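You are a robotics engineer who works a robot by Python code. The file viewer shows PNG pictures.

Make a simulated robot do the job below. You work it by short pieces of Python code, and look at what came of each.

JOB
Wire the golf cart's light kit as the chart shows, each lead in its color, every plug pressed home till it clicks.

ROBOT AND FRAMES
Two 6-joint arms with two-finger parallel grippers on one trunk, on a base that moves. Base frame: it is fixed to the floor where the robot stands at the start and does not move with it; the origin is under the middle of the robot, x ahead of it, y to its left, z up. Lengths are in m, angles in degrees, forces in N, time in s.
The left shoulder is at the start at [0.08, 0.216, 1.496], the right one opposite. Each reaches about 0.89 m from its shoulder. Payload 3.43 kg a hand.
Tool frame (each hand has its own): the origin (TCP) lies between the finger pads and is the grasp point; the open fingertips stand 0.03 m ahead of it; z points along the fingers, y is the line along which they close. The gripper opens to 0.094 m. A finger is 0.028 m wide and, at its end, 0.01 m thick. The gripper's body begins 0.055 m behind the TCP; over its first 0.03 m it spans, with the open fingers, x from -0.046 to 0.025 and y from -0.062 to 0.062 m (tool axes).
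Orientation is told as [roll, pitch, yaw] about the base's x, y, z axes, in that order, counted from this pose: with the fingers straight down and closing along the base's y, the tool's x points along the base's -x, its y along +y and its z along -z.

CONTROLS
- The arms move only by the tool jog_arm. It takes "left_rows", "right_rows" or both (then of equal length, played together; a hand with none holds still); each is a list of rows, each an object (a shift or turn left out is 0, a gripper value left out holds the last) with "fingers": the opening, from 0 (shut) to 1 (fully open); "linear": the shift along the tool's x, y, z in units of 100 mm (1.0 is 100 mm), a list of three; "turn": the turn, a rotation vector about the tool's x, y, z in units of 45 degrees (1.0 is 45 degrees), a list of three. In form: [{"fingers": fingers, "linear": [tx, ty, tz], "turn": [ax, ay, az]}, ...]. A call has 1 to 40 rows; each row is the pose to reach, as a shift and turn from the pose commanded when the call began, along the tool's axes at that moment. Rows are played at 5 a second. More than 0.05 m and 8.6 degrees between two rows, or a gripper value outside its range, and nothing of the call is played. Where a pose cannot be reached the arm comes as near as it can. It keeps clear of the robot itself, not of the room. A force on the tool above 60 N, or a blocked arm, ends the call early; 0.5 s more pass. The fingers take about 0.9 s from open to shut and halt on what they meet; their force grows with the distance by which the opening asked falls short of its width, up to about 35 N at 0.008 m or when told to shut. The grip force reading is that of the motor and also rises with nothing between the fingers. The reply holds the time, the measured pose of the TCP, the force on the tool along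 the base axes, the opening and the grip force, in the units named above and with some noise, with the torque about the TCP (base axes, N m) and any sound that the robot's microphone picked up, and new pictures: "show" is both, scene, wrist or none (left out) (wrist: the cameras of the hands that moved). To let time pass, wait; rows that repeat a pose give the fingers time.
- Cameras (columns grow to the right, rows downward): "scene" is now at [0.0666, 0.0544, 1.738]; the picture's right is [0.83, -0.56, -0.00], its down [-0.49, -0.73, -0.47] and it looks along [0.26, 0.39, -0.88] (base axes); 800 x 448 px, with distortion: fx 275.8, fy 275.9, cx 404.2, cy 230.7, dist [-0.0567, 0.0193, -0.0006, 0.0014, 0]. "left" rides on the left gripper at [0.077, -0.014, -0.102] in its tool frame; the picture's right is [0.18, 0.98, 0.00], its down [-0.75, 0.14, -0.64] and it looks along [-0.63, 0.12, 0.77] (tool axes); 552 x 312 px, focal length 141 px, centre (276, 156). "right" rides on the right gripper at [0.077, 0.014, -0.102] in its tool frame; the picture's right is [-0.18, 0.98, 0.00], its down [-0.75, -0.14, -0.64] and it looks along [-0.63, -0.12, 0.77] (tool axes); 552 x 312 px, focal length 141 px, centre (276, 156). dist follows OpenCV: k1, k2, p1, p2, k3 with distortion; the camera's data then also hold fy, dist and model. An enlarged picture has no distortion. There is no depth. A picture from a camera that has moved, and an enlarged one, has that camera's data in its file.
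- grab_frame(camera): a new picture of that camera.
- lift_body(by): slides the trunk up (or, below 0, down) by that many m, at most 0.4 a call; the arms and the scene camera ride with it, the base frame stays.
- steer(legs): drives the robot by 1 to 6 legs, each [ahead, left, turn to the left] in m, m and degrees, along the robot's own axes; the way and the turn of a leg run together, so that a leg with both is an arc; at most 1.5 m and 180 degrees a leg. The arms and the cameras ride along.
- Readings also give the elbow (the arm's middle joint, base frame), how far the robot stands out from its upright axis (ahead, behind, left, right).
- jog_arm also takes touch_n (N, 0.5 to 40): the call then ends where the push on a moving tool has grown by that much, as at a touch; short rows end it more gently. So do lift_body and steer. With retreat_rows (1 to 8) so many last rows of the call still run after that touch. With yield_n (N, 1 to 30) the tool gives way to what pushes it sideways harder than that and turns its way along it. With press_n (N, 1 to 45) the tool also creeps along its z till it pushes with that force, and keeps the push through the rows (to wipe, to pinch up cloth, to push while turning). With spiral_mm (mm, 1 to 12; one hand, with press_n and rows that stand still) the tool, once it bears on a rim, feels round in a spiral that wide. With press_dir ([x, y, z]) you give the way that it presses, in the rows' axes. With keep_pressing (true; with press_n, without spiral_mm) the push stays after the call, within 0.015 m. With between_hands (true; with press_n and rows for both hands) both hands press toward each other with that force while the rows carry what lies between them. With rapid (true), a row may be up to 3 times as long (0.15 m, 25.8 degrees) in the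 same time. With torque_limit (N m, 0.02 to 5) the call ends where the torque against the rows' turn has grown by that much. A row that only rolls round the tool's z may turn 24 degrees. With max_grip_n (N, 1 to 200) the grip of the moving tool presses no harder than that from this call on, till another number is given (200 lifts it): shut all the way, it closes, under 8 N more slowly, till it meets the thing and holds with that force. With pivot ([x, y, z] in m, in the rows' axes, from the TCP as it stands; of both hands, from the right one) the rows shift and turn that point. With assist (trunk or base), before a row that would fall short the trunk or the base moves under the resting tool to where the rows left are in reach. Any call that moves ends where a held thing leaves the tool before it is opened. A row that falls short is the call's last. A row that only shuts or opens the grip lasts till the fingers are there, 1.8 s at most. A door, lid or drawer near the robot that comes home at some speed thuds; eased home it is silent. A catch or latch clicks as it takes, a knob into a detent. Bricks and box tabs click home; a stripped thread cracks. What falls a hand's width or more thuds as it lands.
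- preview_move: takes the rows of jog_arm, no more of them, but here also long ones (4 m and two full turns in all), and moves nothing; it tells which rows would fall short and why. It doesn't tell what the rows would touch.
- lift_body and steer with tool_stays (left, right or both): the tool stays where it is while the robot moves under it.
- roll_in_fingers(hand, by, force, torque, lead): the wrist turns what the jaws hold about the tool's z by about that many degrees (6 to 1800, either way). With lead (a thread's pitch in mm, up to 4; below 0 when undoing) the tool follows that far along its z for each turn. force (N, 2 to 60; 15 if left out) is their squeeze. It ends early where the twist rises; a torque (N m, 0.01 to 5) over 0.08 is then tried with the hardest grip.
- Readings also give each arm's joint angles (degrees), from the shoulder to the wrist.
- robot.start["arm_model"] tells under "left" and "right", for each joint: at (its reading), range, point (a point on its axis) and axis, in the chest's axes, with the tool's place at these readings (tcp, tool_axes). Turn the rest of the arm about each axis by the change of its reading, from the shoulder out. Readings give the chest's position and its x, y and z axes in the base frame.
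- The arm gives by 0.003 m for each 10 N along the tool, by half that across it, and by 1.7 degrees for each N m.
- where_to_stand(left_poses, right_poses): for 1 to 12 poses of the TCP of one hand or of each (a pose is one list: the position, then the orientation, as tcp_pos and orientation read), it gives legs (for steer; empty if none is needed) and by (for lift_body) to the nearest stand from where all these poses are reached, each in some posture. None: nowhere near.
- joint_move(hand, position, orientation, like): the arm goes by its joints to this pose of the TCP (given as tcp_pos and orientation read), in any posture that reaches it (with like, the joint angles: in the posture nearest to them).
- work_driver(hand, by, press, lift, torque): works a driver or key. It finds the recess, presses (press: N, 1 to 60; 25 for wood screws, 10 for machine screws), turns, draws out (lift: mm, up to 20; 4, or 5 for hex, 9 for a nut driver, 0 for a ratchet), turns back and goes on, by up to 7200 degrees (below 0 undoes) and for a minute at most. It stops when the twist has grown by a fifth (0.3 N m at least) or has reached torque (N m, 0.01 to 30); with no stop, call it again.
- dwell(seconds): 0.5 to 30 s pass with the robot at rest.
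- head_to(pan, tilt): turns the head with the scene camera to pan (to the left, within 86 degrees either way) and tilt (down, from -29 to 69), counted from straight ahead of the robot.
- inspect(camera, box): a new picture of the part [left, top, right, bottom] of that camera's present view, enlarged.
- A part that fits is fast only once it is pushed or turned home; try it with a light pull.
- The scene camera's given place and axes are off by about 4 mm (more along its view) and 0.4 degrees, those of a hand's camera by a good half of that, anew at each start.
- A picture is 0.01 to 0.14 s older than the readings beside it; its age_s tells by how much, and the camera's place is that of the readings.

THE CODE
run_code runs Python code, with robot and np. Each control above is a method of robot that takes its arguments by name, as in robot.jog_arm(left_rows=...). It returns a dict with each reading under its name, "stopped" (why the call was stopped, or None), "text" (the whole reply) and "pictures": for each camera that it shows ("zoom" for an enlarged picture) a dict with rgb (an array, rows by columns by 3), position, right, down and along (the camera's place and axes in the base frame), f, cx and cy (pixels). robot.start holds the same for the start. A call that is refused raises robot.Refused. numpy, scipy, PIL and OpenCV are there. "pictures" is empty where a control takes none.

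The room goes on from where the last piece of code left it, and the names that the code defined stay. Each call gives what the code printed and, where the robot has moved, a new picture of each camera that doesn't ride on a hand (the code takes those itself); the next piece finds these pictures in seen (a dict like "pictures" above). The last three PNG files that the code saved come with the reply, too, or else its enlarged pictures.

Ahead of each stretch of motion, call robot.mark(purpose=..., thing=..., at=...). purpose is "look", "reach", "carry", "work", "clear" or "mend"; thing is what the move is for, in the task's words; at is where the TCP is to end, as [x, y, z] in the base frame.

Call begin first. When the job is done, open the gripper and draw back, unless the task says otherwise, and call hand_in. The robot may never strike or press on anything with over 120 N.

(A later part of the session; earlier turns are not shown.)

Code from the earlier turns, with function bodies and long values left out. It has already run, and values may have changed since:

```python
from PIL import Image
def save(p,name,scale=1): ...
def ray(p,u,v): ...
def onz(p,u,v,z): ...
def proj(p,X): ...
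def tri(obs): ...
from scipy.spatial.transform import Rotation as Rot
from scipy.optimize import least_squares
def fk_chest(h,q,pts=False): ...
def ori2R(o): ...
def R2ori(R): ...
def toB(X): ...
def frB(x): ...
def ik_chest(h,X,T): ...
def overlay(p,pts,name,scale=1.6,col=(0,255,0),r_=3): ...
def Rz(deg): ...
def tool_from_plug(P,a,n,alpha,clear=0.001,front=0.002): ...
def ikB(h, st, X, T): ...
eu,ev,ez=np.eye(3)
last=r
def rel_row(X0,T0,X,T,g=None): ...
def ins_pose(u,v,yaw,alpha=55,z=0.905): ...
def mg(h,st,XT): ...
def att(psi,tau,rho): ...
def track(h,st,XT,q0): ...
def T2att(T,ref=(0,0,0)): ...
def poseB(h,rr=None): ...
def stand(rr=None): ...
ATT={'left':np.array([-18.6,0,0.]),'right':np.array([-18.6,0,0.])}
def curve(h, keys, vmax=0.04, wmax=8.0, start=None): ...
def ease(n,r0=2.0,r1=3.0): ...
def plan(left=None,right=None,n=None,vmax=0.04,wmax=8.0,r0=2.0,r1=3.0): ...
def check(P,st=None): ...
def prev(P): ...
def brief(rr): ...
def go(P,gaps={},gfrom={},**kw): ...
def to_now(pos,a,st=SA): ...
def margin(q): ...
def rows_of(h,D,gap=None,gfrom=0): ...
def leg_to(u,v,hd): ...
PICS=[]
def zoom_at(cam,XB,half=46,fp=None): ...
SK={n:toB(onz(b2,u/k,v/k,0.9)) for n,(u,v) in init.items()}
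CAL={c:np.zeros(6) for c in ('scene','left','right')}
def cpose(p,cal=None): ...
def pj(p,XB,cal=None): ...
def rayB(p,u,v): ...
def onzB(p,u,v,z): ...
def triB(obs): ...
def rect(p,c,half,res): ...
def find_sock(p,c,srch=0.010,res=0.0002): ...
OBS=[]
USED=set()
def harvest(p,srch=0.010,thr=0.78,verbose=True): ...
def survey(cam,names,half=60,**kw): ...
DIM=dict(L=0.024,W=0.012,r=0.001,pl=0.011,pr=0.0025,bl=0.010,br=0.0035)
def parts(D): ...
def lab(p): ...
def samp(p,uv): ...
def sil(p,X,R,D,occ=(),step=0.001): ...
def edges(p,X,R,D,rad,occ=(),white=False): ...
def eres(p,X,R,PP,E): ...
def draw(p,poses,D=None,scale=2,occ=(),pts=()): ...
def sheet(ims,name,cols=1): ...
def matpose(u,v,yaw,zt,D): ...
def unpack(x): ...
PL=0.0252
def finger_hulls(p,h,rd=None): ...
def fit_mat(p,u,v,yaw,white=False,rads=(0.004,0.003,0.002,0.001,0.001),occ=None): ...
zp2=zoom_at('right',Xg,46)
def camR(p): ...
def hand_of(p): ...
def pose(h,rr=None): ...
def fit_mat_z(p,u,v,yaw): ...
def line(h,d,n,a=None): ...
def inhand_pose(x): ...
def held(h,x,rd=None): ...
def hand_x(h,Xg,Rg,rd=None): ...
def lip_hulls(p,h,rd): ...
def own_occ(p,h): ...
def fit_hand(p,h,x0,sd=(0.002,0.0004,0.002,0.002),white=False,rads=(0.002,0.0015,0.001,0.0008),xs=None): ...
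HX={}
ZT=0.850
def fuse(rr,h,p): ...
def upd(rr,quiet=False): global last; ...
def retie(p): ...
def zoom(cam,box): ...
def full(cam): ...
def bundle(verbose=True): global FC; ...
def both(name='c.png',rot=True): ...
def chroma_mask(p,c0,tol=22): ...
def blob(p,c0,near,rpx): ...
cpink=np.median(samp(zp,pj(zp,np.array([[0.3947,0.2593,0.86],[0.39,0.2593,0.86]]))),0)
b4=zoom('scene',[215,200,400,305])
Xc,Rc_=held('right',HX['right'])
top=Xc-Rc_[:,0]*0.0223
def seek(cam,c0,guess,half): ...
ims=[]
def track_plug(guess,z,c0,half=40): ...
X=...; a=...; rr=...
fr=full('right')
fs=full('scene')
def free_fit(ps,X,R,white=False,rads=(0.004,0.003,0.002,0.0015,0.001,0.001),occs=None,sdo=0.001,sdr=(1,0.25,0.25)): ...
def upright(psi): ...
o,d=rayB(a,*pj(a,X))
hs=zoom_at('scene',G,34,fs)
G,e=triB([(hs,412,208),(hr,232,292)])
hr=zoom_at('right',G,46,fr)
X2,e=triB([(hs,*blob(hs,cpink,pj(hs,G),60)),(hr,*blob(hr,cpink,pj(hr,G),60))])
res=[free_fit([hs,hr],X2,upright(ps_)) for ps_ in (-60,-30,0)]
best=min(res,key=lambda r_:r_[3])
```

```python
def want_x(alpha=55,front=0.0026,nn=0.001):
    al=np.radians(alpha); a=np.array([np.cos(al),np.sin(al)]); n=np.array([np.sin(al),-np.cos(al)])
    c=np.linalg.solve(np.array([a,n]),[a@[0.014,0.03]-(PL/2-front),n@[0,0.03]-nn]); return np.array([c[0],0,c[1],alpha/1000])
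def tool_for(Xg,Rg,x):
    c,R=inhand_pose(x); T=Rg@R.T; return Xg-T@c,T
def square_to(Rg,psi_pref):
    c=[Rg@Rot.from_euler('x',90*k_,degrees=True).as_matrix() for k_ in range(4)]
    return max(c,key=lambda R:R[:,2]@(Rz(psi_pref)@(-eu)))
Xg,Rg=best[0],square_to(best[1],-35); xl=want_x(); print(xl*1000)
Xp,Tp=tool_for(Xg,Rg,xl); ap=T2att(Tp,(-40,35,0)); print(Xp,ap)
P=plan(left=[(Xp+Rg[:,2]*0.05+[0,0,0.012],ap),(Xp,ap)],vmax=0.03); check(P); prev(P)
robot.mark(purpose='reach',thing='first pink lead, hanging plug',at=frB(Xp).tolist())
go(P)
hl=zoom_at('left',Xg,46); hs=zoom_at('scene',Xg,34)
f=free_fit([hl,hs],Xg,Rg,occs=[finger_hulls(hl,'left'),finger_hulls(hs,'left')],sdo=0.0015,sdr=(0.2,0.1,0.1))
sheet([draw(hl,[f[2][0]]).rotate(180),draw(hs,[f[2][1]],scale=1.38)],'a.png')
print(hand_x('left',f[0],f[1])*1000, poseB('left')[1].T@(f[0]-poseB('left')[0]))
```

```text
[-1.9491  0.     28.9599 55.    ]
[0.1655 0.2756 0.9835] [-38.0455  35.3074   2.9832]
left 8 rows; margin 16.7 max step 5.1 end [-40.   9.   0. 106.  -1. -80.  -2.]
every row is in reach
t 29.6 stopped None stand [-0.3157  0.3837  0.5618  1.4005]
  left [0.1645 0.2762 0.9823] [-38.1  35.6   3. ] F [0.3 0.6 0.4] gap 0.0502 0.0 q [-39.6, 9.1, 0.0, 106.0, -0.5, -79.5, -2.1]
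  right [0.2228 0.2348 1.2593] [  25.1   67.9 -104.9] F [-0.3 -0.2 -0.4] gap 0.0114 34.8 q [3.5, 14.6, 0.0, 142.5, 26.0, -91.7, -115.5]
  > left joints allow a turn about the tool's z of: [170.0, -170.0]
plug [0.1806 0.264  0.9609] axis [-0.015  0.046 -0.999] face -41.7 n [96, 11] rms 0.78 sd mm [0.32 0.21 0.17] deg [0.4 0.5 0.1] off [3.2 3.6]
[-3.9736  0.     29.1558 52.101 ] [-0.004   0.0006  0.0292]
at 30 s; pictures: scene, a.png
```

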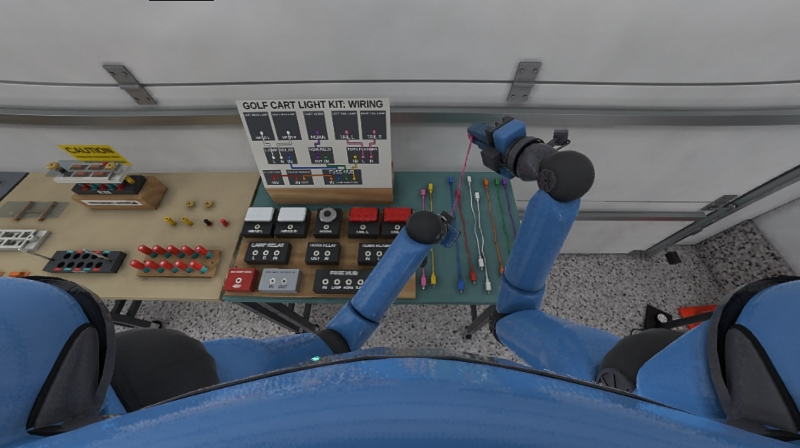

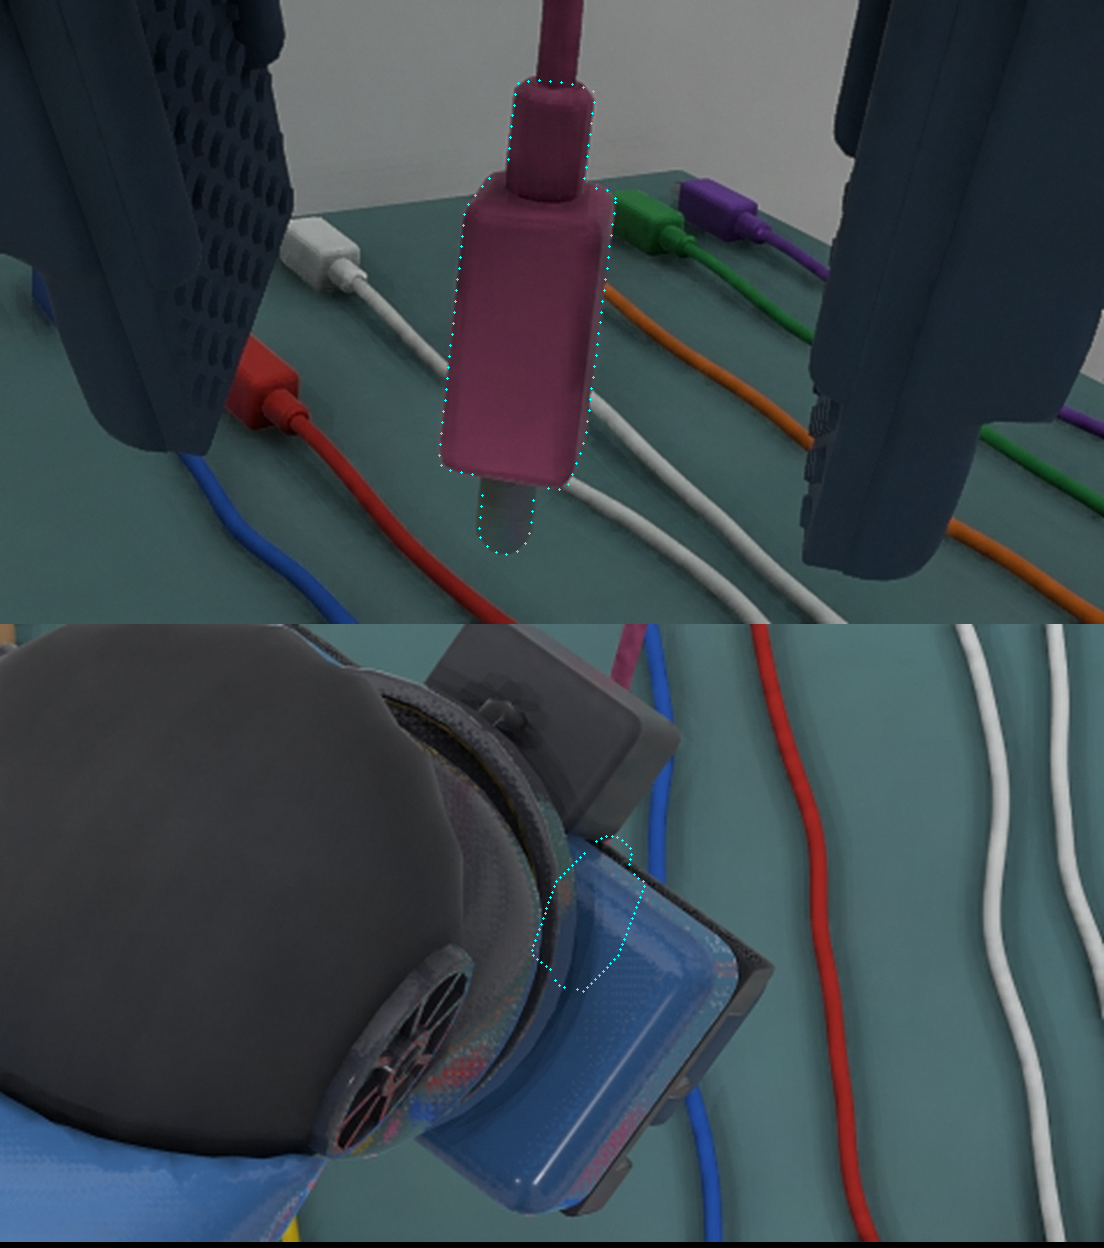

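```python
def nudge_close(h,Xg,xw,n=3):
    X,T=poseB(h); a0=T2att(T,ATT[h]); Xn=Xg-T@xw[:3]
    return go({h:np.array([np.r_[Xn,a0]]*n)},gaps={h:0.0})
nudge_close('left',f[0],xl)
hl=zoom_at('left',Xg,46); HX['left']=fit_hand(hl,'left',np.r_[xl[:3],0.0545],sd=(0.002,0.0004,0.002,0.003))
hr=zoom_at('right',held('right',HX['right'])[0],46); xr=fit_hand(hr,'right',HX['right'],sd=(0.002,0.0004,0.002,0.003))
sheet([draw(hl,[held('left',HX['left'])],occ=own_occ(hl,'left')).rotate(180),draw(hr,[held('right',xr)],occ=own_occ(hr,'right')).rotate(180)],'a.png')
```

```text
t 30.6 stopped None stand [-0.3157  0.3836  0.56    1.4005]
  left [0.1671 0.2767 0.9827] [-38.1  35.5   3. ] F [-0.5 -0.5 -0.3] gap 0.0112 34.9 q [-39.4, 9.4, 0.0, 105.7, -0.4, -79.5, -2.3]
  right [0.2228 0.2348 1.2592] [  25.1   67.9 -104.9] F [-0.  -0.4 -0.4] gap 0.0114 34.8 q [3.5, 14.6, 0.0, 142.5, 26.0, -91.7, -115.5]
  > left joints allow a turn about the tool's z of: [170.0, -170.0]
in hand [-1.63 -0.29 29.14 51.69] n 30 rms 0.8
in hand [-5.68  0.09 31.06 52.58] n 40 rms 1.12
at 31 s; pictures: scene, a.png
```

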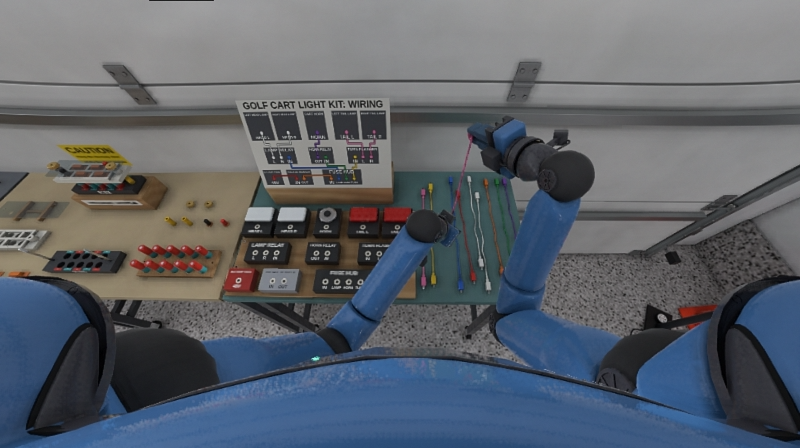

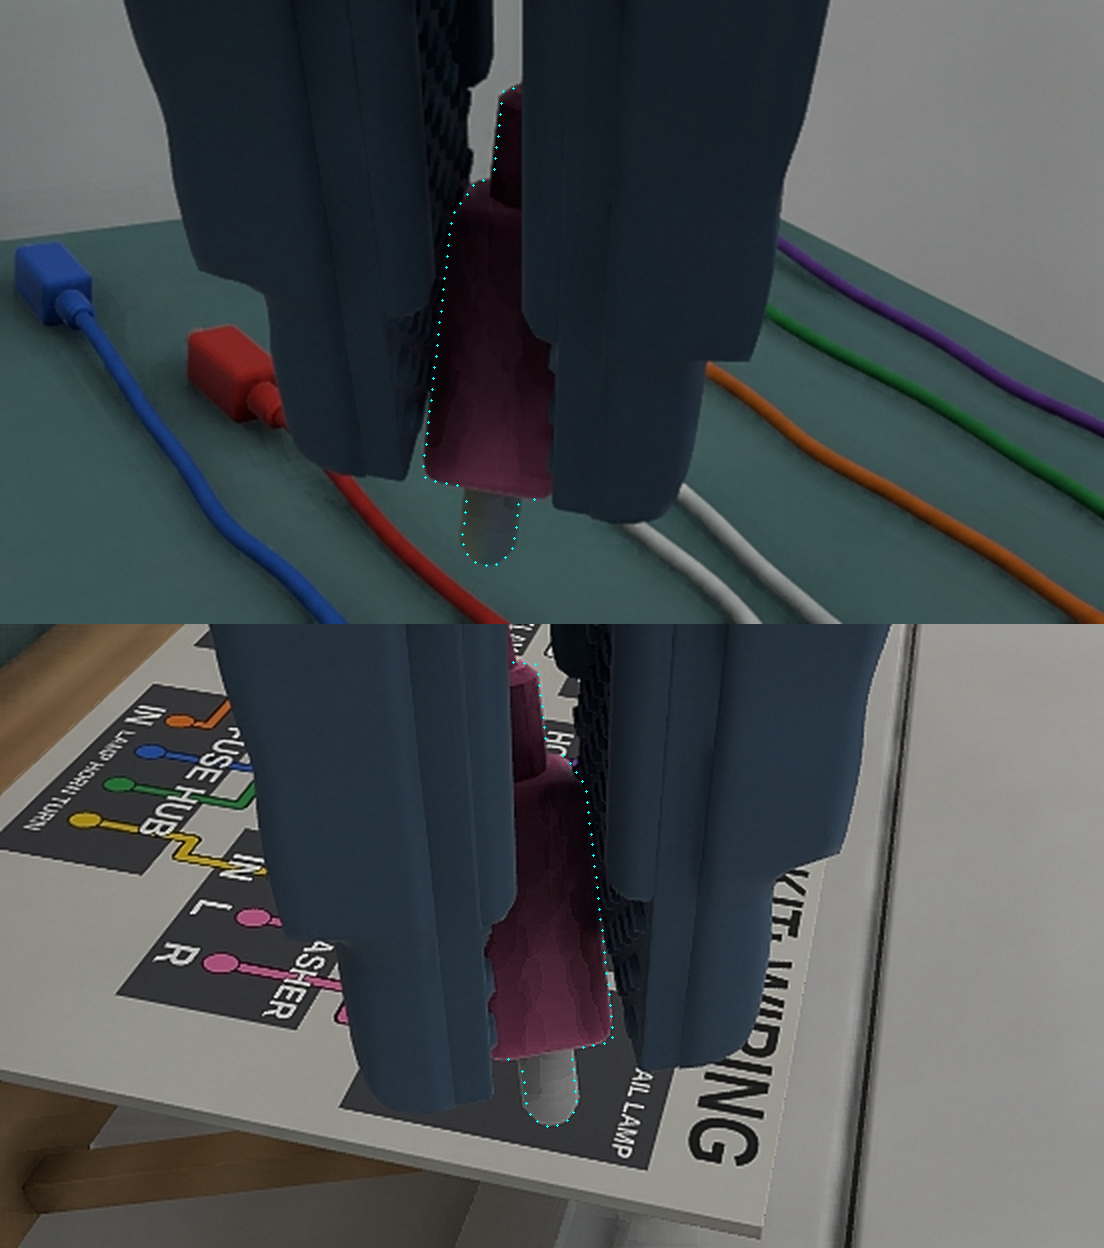

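```python
bundle()
TIP=PL/2+DIM['pl']
HX['left'][3]=0.054; HX['right'][3]=0.0545
def over(h,name,hgt,psi,d=(0,0)):
    # hand pose that puts the pin's tip hgt over the socket (or a place)
    S=SK[name] if isinstance(name,str) else np.array(name,float)
    X,T=tool_for(S+[d[0],d[1],hgt+TIP],upright(psi),HX[h]); return X,T2att(T,(psi,35,0))
P=plan(left=[over('left','TAILL',0.05,-24,(-0.02,-0.07)),over('left','TAILL',0.010,-18)],right=[((0.19,0.28,1.12),(25,50,-50)),over('right',(0.15,0.36,0.93),0.0,25)],vmax=0.035)
check(P); prev(P)
robot.mark(purpose='carry',thing='first pink lead to TAIL L',at=frB(P['left'][-1,:3]).tolist())
go(P)
both(); sz=zoom('scene',[290,170,490,310]); save(sz,'a.png',1.6)
```

```text
obs 72 rms 0.12 z 0.8886 sd socket mm [0.98 0.71 0.93] stand [ 0.3  0.  -0.2 -0.  -0.   0. ] FC [0.0136 0.001  0.03  ]
  scene [-0.46  0.71 -0.99] [-0.3  -0.21  0.15] sd [1.78 2.21 1.95]
  left [-2.06  1.49 -0.02] [-0.09  0.08 -0.16] sd [0.4  0.66 0.92]
  right [-1.5  -2.86 -1.1 ] [-0.   -0.27  0.02] sd [0.31 0.78 1.58]
  pose noise mm/deg 0.2 0.011
left 17 rows; margin 28.7 max step 2.6 end [ -6.  -2.   0. 112.   8. -74. -12.]
right 17 rows; margin 4.8 max step 9.5 end [-27.  -8.   0. 124.  -1. -80.   2.]
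every row is in reach
t 34.5 stopped None stand [-0.3161  0.3836  0.56    1.4005]
  left [0.2068 0.5299 0.9445] [-18.1  36.    0.1] F [-0.3  1.   0.2] gap 0.0112 35.2 q [-6.2, -2.5, 0.0, 112.5, 7.6, -74.7, -12.2]
  right [0.1282 0.3507 0.9736] [25.  35.5  0.1] F [-0.2  0.8 -0.7] gap 0.0114 34.6 q [-27.0, -8.3, 0.0, 124.1, -1.5, -80.3, 2.4]
  > left joints allow a turn about the tool's z of: [160.0, -180.0]
  > right joints allow a turn about the tool's z of: [170.0, -170.0]
at 34 s; pictures: scene, c.png, a.png
```

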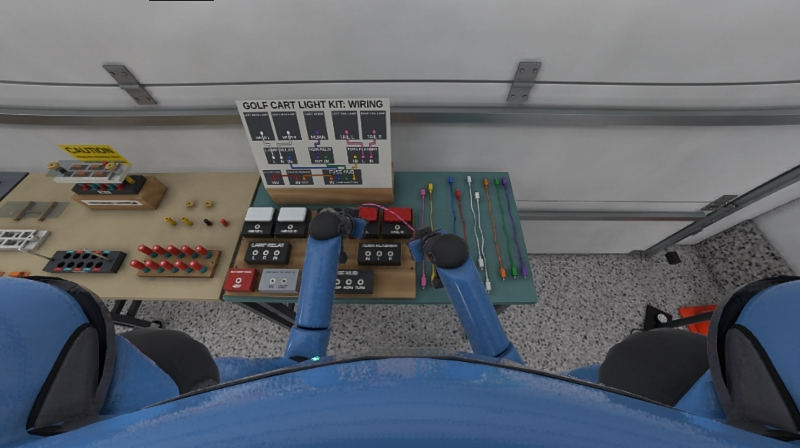

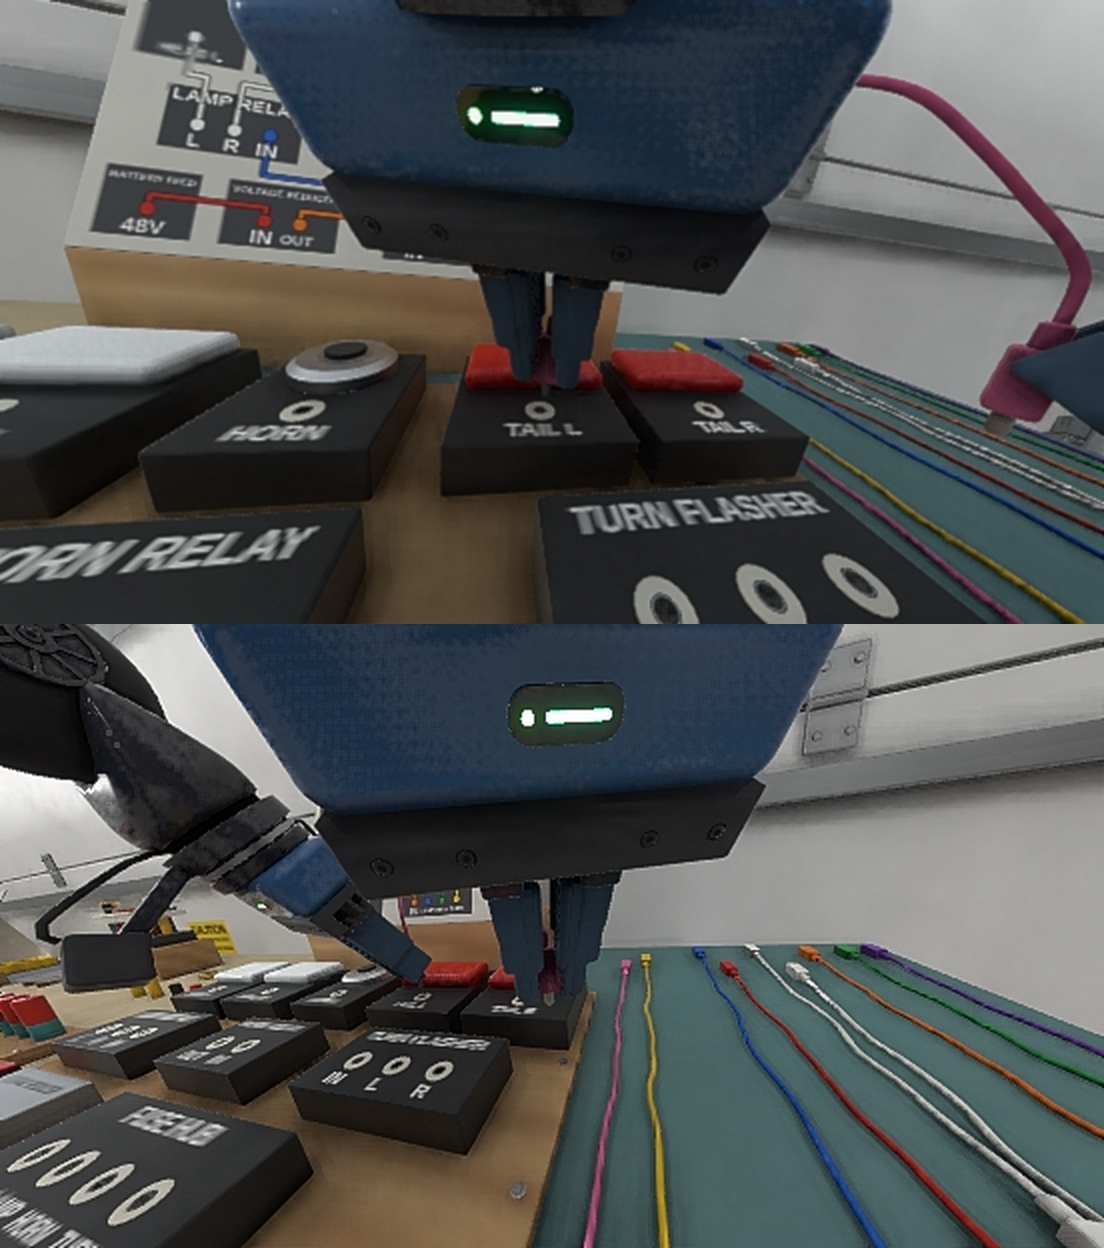

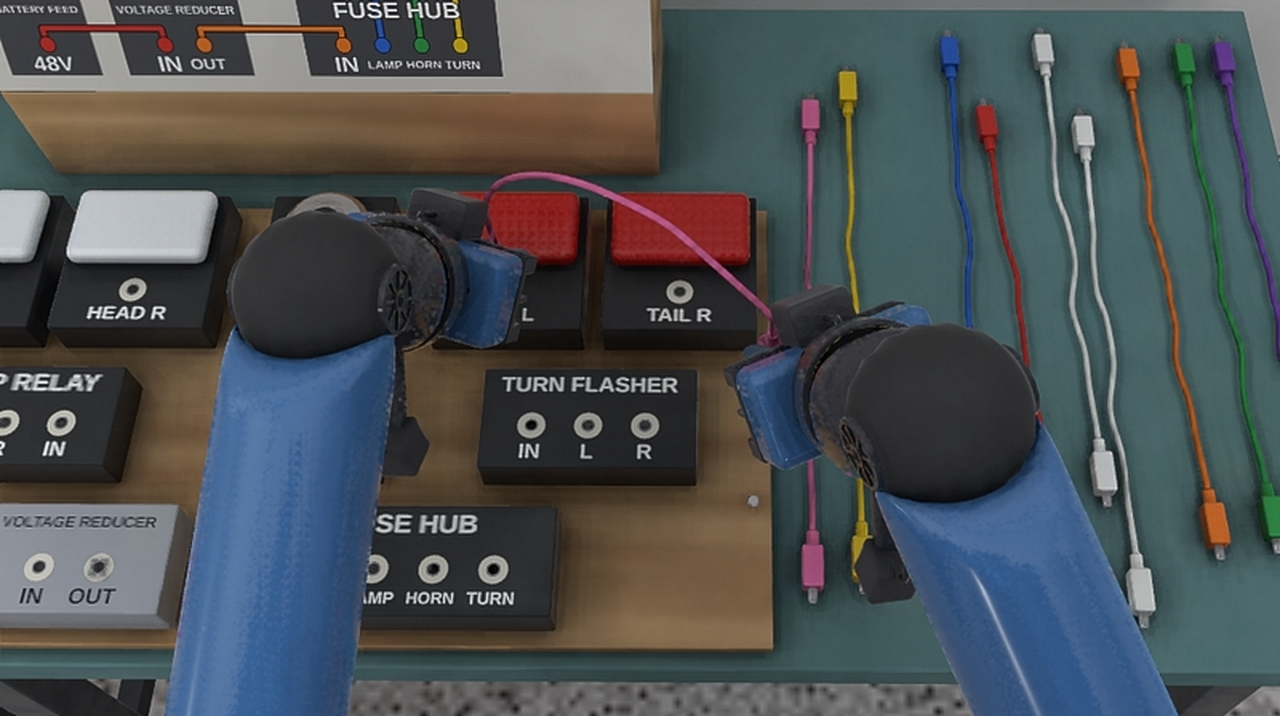

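```python
def look(names_l,names_r,half=46):
    for h,ns_ in (('left',names_l),('right',names_r)):
        if ns_: survey(h,ns_,half=half,srch=0.005,thr=0.85)
def localize(h):
    # pose of the hand at this moment from the sockets that its camera sees; the stored pictures follow it
    t=last['time_s']; ob=[o for o in OBS if o[0]['cam']==h and o[0]['t']==t]
    if not ob: return None
    def res(g):
        cal=dict(CAL); cal[h]=CAL[h]+g
        return np.r_[np.concatenate([(pj(o[0],SK[o[1]],cal)-o[2])/(0.7+(0.97-min(o[3],0.97))*15) for o in ob]),g/np.array([.0008]*3+[.001]*3)]
    so=least_squares(res,np.zeros(6),loss='soft_l1',x_scale=1e-3); g=so.x; p=ob[0][0]
    cal=dict(CAL); cal[h]=CAL[h]+g; o0,R0_=cpose(p); o1,R1_=cpose(p,cal); dR=R1_@R0_.T
    X,T=poseB(h); Xn=o1+dR@(X-o0); LOC[h]=(t,o0,o1,dR)
    print(h,'located: shift mm',np.round((Xn-X)*1000,2),'turn',np.round(np.degrees(np.linalg.norm(g[3:])),2),'n',len(ob),'rms',np.std(so.fun[:-6]).round(2))
LOC={}
def fix(h,X,R):
    if h in LOC and LOC[h][0]==last['time_s']:
        _,o0,o1,dR=LOC[h]; return o1+dR@(X-o0),dR@R
    return X,R
def unfix(h,X,R):
    if h in LOC and LOC[h][0]==last['time_s']:
        _,o0,o1,dR=LOC[h]; return o0+dR.T@(X-o1),dR.T@R
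    return X,R
def other(h): return 'left' if h=='right' else 'right'
def fit_two(h,white=False,cross=True,sd=(0.001,0.0004,0.001,0.002),sdo=0.0005,save_to='a.png'):
    o=other(h); x0=HX[h].copy(); Xc=held(h,x0)[0]; p=zoom_at(h,Xc+[0,0,-0.008],46); q=zoom_at(o,Xc+[0,0,-0.008],46) if cross else None
    PP=parts(DIM); oc=own_occ(p,h); x=np.r_[x0,0,0]
    def cr(x):
        X,R=unfix(o,*fix(h,*held(h,x[:4]))); return X+cpose(q)[1][:,:2]@x[4:],R
    oq=finger_hulls(q,h)+finger_hulls(q,o) if cross else None
    for rad in (0.002,0.0015,0.001,0.0008):
        E=edges(p,*held(h,x[:4]),DIM,rad,oc,white); E2=edges(q,*cr(x),DIM,rad,oq,white) if cross else []
        so=least_squares(lambda x:np.r_[eres(p,*held(h,x[:4]),PP,E)/1.0,(eres(q,*cr(x),PP,E2)/0.7 if E2 else []),(x[:4]-x0)/np.array(sd),x[4:]/sdo],x,loss='soft_l1',x_scale=1e-3); x=so.x
    print(h,'in hand',np.round(x*1000,2),'n',len(E),len(E2),'rms',np.std(so.fun[:-6]).round(2))
    ims=[draw(p,[held(h,x[:4])],occ=oc).rotate(180)]+([draw(q,[cr(x)],occ=oq).rotate(180)] if cross else [])
    if save_to: sheet(ims,save_to)
    return x[:4],ims
def tip_of(h):
    X,R=fix(h,*held(h,HX[h])); return X+R[:,0]*TIP,R
look(['TAILL','HORN','TAILR','FL'],['TAILL','FL','HRIN','HHORN'])
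harvest(sz,0.005,0.9)
bundle(); localize('left'); localize('right')
xl_,_=fit_two('left',save_to='a.png'); xr_,_=fit_two('right',save_to='b.png')
```

```text
left 44 [('TAILL', [0.3, 0.2], 0.96)]
left 45 [('HORN', [0.5, 0.3], 0.95)]
left 46 [('TAILR', [0.2, 0.3], 0.96)]
left 47 []
right 48 [('TAILL', [-2.0, -1.5], 0.94)]
right 49 [('FIN', [-1.3, -1.4], 0.95), ('FL', [-1.2, -1.0], 0.95), ('FR', [-1.1, -0.7], 0.94)]
right 50 [('HROUT', [-1.7, -3.4], 0.93), ('HRIN', [-1.6, -2.9], 0.93)]
right 51 [('HLAMP', [-0.6, -2.4], 0.93), ('HHORN', [-0.6, -2.0], 0.93), ('HTURN', [-0.5, -1.6], 0.93)]
scene 43 [('TAILR', [0.2, 0.1], 0.96), ('LRIN', [0.2, 0.0], 0.97), ('FIN', [0.2, 0.0], 0.97), ('FL', [0.3, 0.0], 0.97), ('FR', [0.3, 0.0], 0.97), ('HHORN', [0.2, -0.0], 0.97), ('HTURN', [0.2, 0.0], 0.97), ('HEADR', [0.3, 0.0], 0.96)]
obs 92 rms 0.12 z 0.8886 sd socket mm [0.81 0.58 0.72] stand [ 0.3 -0.1 -0.1 -0.   0.   0. ] FC [0.0134 0.001  0.0298]
  scene [-0.36  0.69 -0.67] [-0.3  -0.22  0.16] sd [1.62 2.06 1.76]
  left [-2.03  1.64  0.09] [-0.1   0.08 -0.16] sd [0.35 0.62 0.79]
  right [-1.48 -2.62 -0.98] [-0.01 -0.28  0.09] sd [0.21 0.58 0.92]
  pose noise mm/deg 0.21 0.011
left located: shift mm [-0.21 -0.06 -0.15] turn 0.01 n 3 rms 0.13
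right located: shift mm [ 0.21 -0.13  0.5 ] turn 0.02 n 9 rms 0.07
left in hand [-1.42 -0.13 28.71 52.32 -0.67  0.01] n 28 28 rms 1.35
right in hand [-3.76  0.36 27.06 54.94 10.55  0.79] n 38 63 rms 2.61
at 34 s; pictures: a.png, b.png
```

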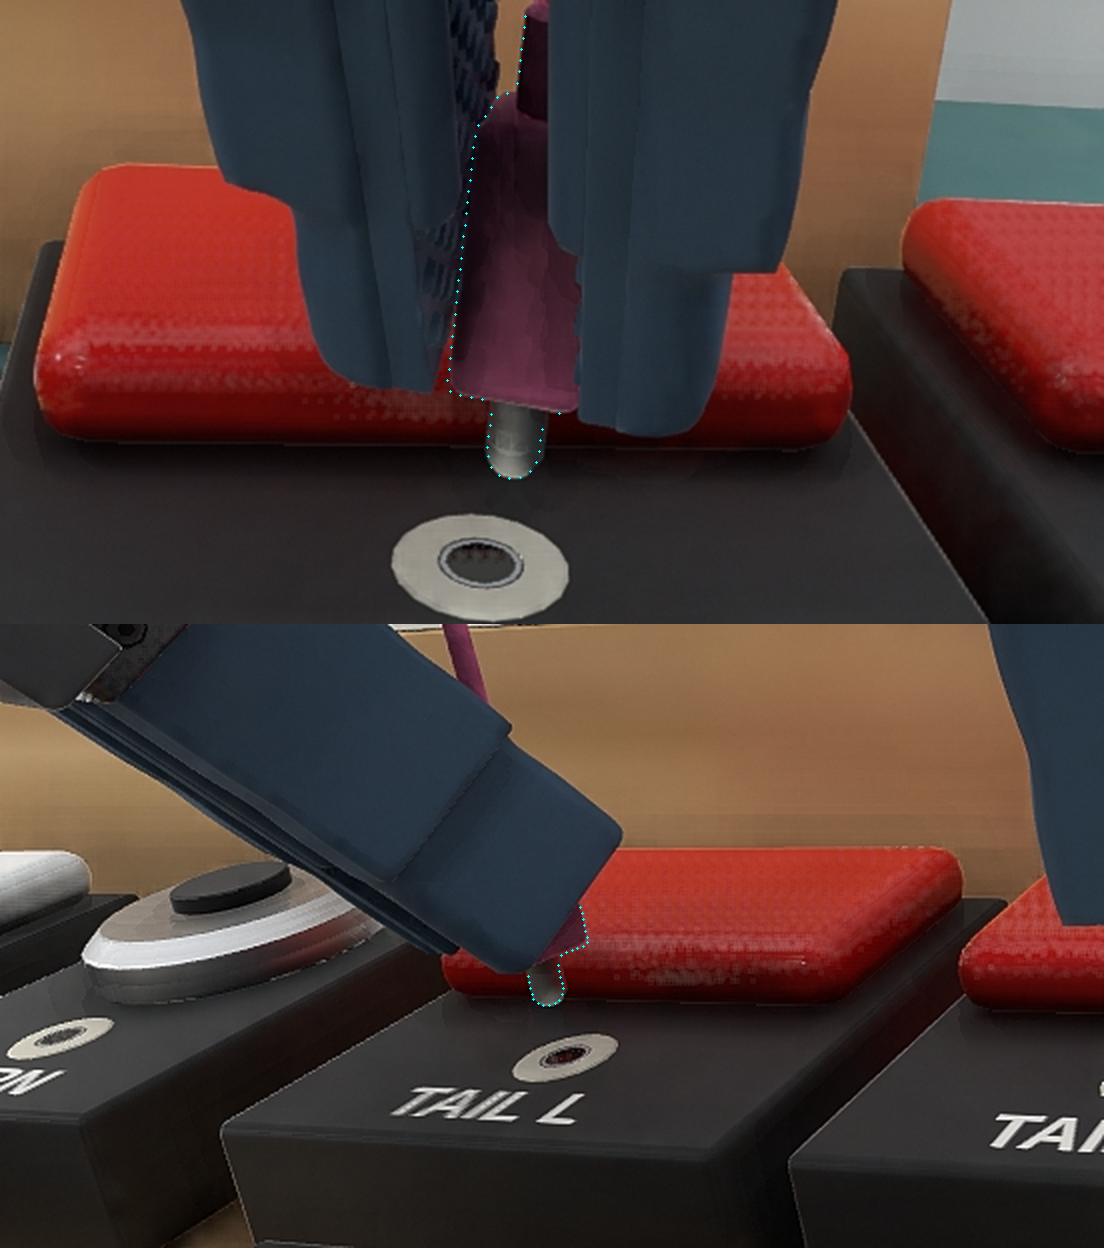

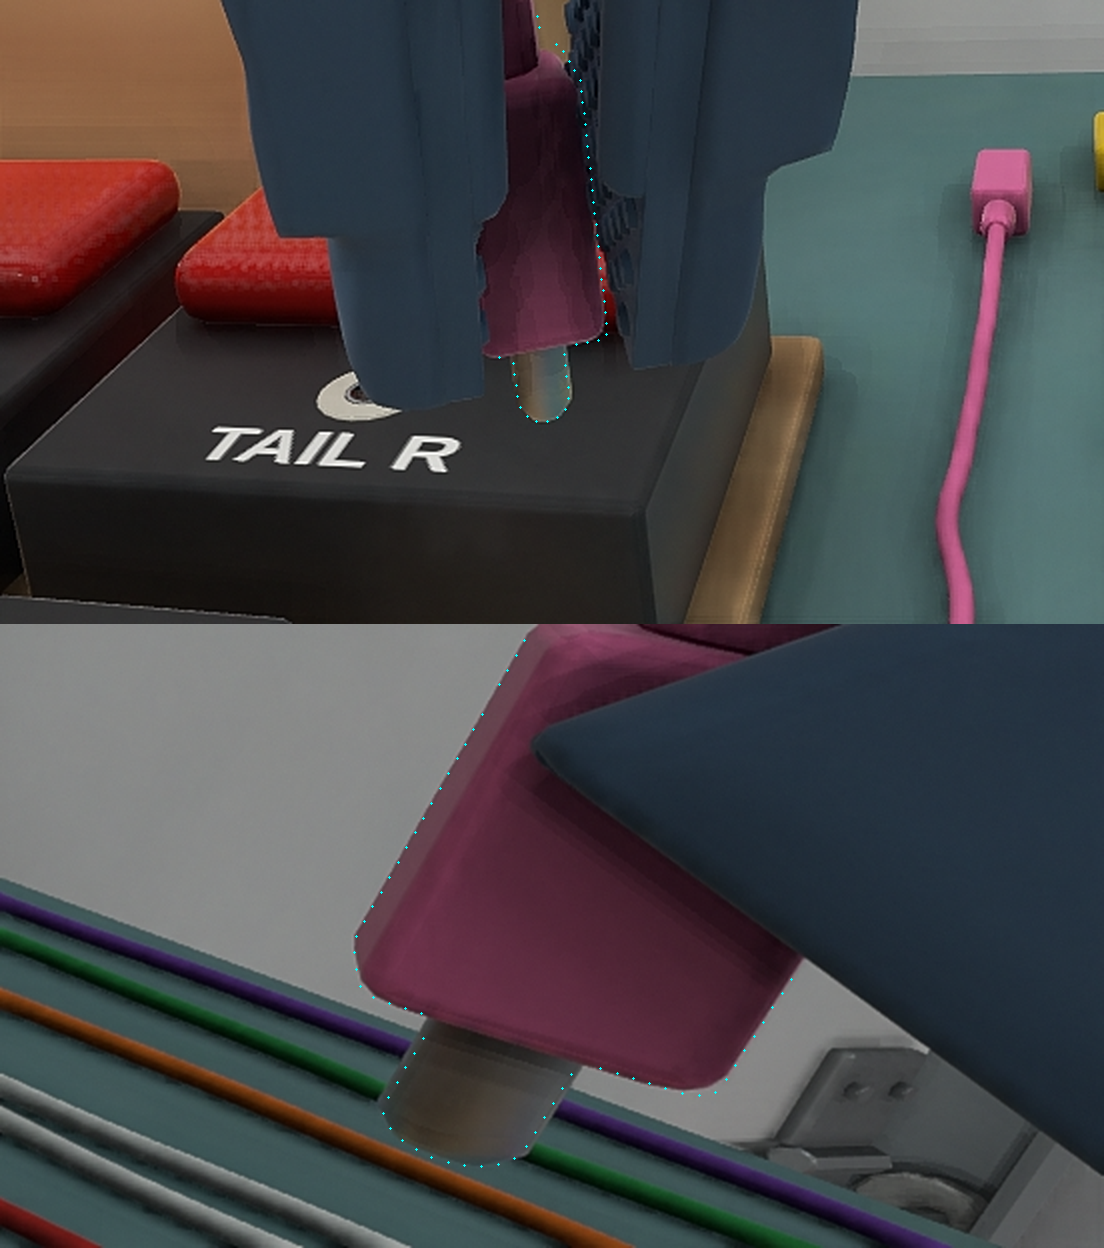

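```python
def rob(r_,s=1.0): return np.sign(r_)*s*np.sqrt(2*(np.sqrt(1+(r_/s)**2)-1))
def perp(q,X):
    o,Rc=cpose(q); d=(X-o)/np.linalg.norm(X-o); e1=np.cross(ez,d); e1/=np.linalg.norm(e1); return np.stack([e1,np.cross(d,e1)],1)
pL,qL,pR,qR=PICS[-4:]
keys=['L','W','H','pl','pr','bl','br','r']
x=np.r_[[DIM[k_] for k_ in keys],HX['left'],HX['right'],0,0,0,0,0.3947,0.2593,0.0004,ZT]; x0=x.copy()
def unpack(x):
    D_=dict(DIM); D_.update(dict(zip(keys,x[:8]))); out=[]
    for h,p,q,xx,o in (('left',pL,qL,x[8:12],x[16:18]),('right',pR,qR,x[12:16],x[18:20])):
        out.append((p,)+held(h,xx)+(own_occ(p,h),)); X,R=unfix(other(h),*fix(h,*held(h,xx))); out.append((q,X+perp(q,X)@o,R,OQ[h]))
    out.append((zp2,)+matpose(x[20],x[21],x[22]*1000,x[23],D_)+((),))
    return D_,out
OQ={'left':finger_hulls(qL,'left')+finger_hulls(qL,'right'),'right':finger_hulls(qR,'left')+finger_hulls(qR,'right')}
sdv=np.r_[[.001]*7,.0005,[.002,.0004,.002,.003]*2,[.0004]*4,.005,.005,.005,.001]
for rad in (0.002,0.0012,0.0008,0.0006):
    D_,L_=unpack(x); EE=[edges(p,X,R,D_,rad,oc) for p,X,R,oc in L_]
    def res(x):
        D_,L_=unpack(x); PP=parts(D_)
        return np.concatenate([rob(eres(p,X,R,PP,E)/(0.00012*E[0][6]+0.3)) for (p,X,R,oc),E in zip(L_,EE)]+[(x-x0)/sdv])
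    so=least_squares(res,x,x_scale=1e-3,max_nfev=12); x=so.x
print(dict(zip(keys,np.round(x[:8]*1000,2).tolist()))); print(np.round(x[8:]*1000,2),np.std(so.fun))
D_,L_=unpack(x); sheet([draw(p,[(X,R)],D_,occ=oc).rotate(180) for p,X,R,oc in (L_[2],L_[3])],'a.png')
```

```text
{'L': 25.44, 'W': 12.22, 'H': 12.4, 'pl': 9.91, 'pr': 2.73, 'bl': 9.55, 'br': 3.45, 'r': 1.87}
[ -1.73  -0.15  28.76  53.61  -6.53  -0.24  32.04  55.12  -0.14  -0.22  -0.11  -0.11 394.1  259.37   0.27 849.05] 0.6210201212549691
at 34 s; pictures: a.png
```

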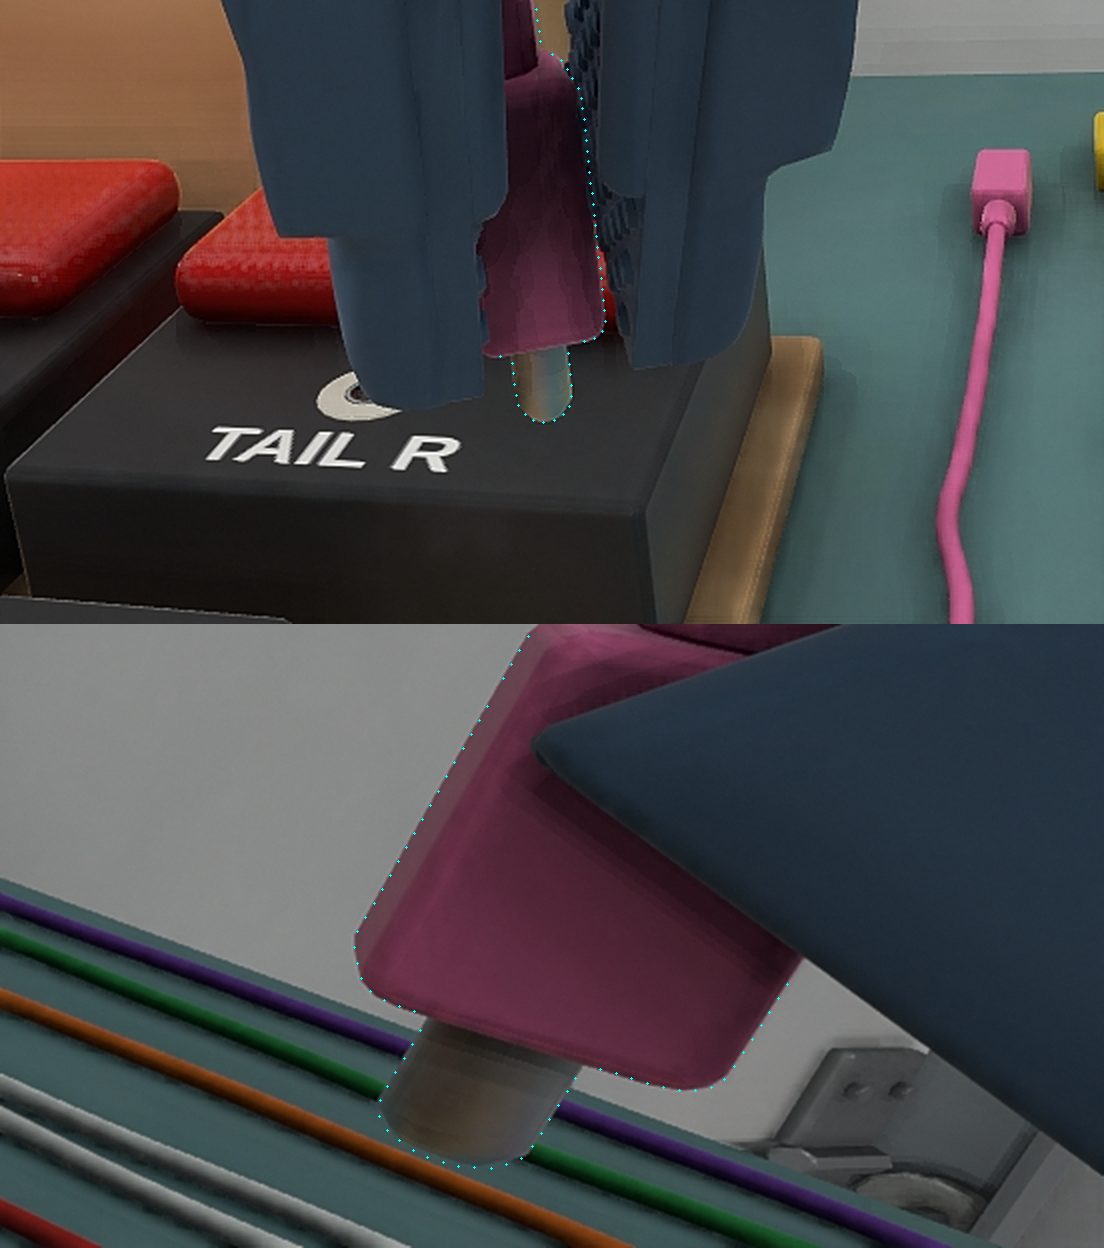

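```python
DIM.update(L=0.0254,W=0.0123,H=0.0123,r=0.0018,pl=0.0099,pr=0.0027,bl=0.0096,br=0.00345); PL=0.0254; PW=0.0123; TIP=PL/2+DIM['pl']
HX['left']=x[8:12].copy(); HX['right']=x[12:16].copy()
def fit_two(h,white=False,cross=True,sd=(0.001,0.0004,0.001,0.0015),sdo=0.0004,save_to='a.png'):
    o=other(h); x0=HX[h].copy(); Xc=held(h,x0)[0]; p=zoom_at(h,Xc+[0,0,-0.008],46); q=zoom_at(o,Xc+[0,0,-0.008],46) if cross else None
    PP=parts(DIM); oc=own_occ(p,h); x=np.r_[x0,0,0]
    def cr(x):
        X,R=unfix(o,*fix(h,*held(h,x[:4]))); return X+perp(q,X)@x[4:],R
    oq=finger_hulls(q,h)+finger_hulls(q,o) if cross else None
    for rad in (0.0015,0.001,0.0007):
        E=edges(p,*held(h,x[:4]),DIM,rad,oc,white); E2=edges(q,*cr(x),DIM,rad,oq,white) if cross else []
        so=least_squares(lambda x:np.r_[rob(eres(p,*held(h,x[:4]),PP,E)/(0.00015*E[0][6]+0.3)),(rob(eres(q,*cr(x),PP,E2)/(0.00012*E2[0][6]+0.3)) if E2 else []),(x[:4]-x0)/np.array(sd),x[4:]/sdo],x,x_scale=1e-3,max_nfev=15); x=so.x
    print(h,'in hand',np.round(x*1000,2),'n',len(E),len(E2),'rms',np.std(so.fun[:-6]).round(2))
    ims=[draw(p,[held(h,x[:4])],occ=oc).rotate(180)]+([draw(q,[cr(x)],occ=oq).rotate(180)] if cross else [])
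    if save_to: sheet(ims,save_to)
    return x[:4],ims
def ins_rows(h,name,extra=0.004,step=0.002,lead=0.28):
    tip,R=tip_of(h); S=SK[name]; X,T=poseB(h); a0=T2att(T,ATT[h]); d=S-tip
    print('tip over socket mm',np.round(-d*1000,2),'axis',np.round(R[:,0],3))
    gap=-d[2]; home=gap+DIM['pl']; fw=-R[:,2]*[1,1,0]; D=[]
    n0=max(2,int(np.ceil((gap-0.001)/0.004)))
    for i in range(n0): s=(i+1)/n0; D.append(np.r_[X+d*[1,1,0]*min(1,s*1.5)-ez*(gap-0.001)*s,a0])
    z=gap-0.001
    while z<home+extra-1e-5:
        z=min(z+step,home+extra); D.append(np.r_[X+d*[1,1,0]-ez*z+fw*lead*max(0,z-home),a0])
    return np.array(D),X+d*[1,1,0]-ez*home
D,Xhome=ins_rows('left','TAILL'); print(len(D),Xhome)
robot.mark(purpose='work',thing='pink plug into TAIL L',at=frB(Xhome).tolist())
rr=go({'left':np.r_[D,D[-1:]]},touch_n=22)
print('from home mm',np.round((poseB('left')[0]-Xhome)*1000,2),rr['left_ft_torque'])
def views(h,name,fn='a.png'):
    S=SK[name]+[0,0,0.01]; sheet([Image.fromarray(zoom_at(c,S,46)['rgb']).resize((1104,624),Image.LANCZOS).rotate(180) for c in (h,other(h))],fn)
views('left','TAILL')
```

```text
tip over socket mm [-1.82 -1.52 10.95] axis [-0.007  0.003 -1.   ]
11 [0.2086 0.5314 0.9237]
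t 37.0 stopped None stand [-0.3168  0.3829  0.5545  1.4008]
  left [0.2082 0.5312 0.9236] [-18.3  36.4  -0.1] F [-0.7 -0.5  8.9] gap 0.0112 35.1 q [-5.6, -3.1, 0.0, 109.1, 8.3, -70.5, -13.4]
  right [0.1275 0.3501 0.9742] [24.9 35.6 -0. ] F [-0.7 -0.6 -1.3] gap 0.0114 34.8 q [-26.9, -8.3, 0.0, 124.0, -1.5, -80.2, 2.3]
  > left joints allow a turn about the tool's z of: [160.0, -180.0]
  > heard: snap
from home mm [-0.43 -0.14 -0.12] [-0.06, -0.06, -0.01]
at 37 s; pictures: scene, a.png
```

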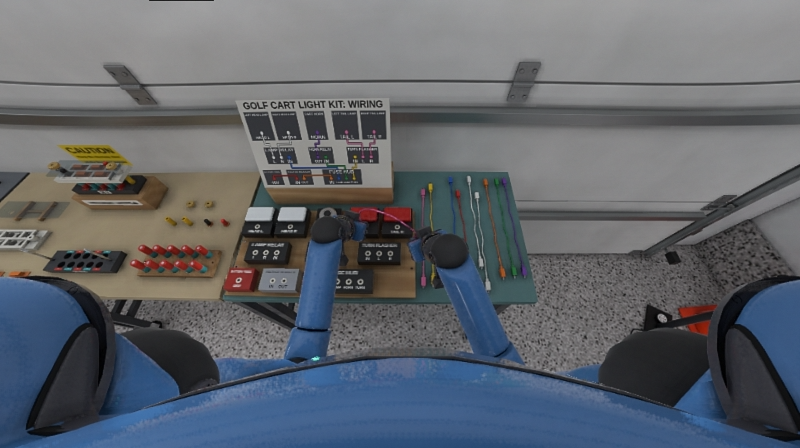

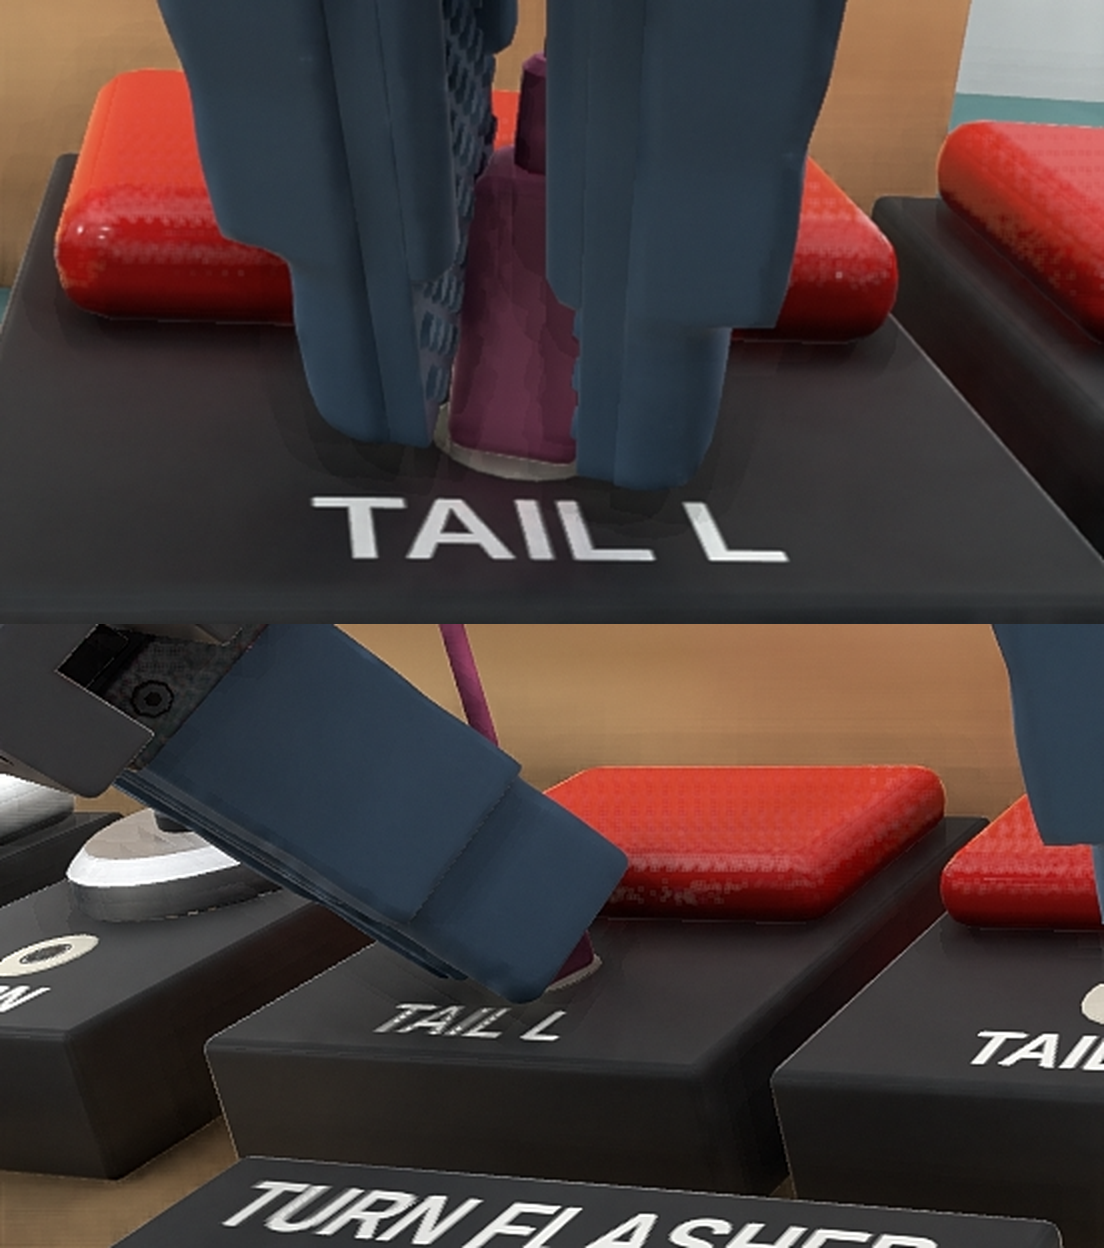

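```python
def shift(h,ds,**kw):
    X,T=poseB(h); a0=T2att(T,ATT[h]); return go({h:np.array([np.r_[X+np.array(d),a0] for d in ds])},**kw)
def pull(h,up=0.0053,back=0.0011):
    n=held(h,HX[h])[1][:,2]*[1,1,0]; d=ez*up+n*back
    return shift(h,[d*0.6,d,d,d])
USED.add('TAILL')
robot.mark(purpose='work',thing='light pull on the pink plug in TAIL L',at=frB(Xhome).tolist())
rr=pull('left'); print('from home mm',np.round((poseB('left')[0]-Xhome)*1000,2))
views('left','TAILL')
```

```text
t 37.9 stopped None stand [-0.3156  0.3838  0.5545  1.3996]
  left [0.2084 0.5309 0.9239] [-18.7  36.   -0.4] F [ 0.3 -2.8 -1.2] gap 0.0112 35.1 q [-5.7, -3.0, 0.0, 109.3, 8.3, -71.3, -13.3]
  right [0.1289 0.3508 0.9731] [24.9 35.5  0.1] F [0.8 0.1 0.3] gap 0.0114 35.1 q [-26.9, -8.3, 0.0, 124.0, -1.5, -80.3, 2.3]
  > left joints allow a turn about the tool's z of: [160.0, -180.0]
from home mm [-0.25 -0.44  0.24]
at 38 s; pictures: scene, a.png
```

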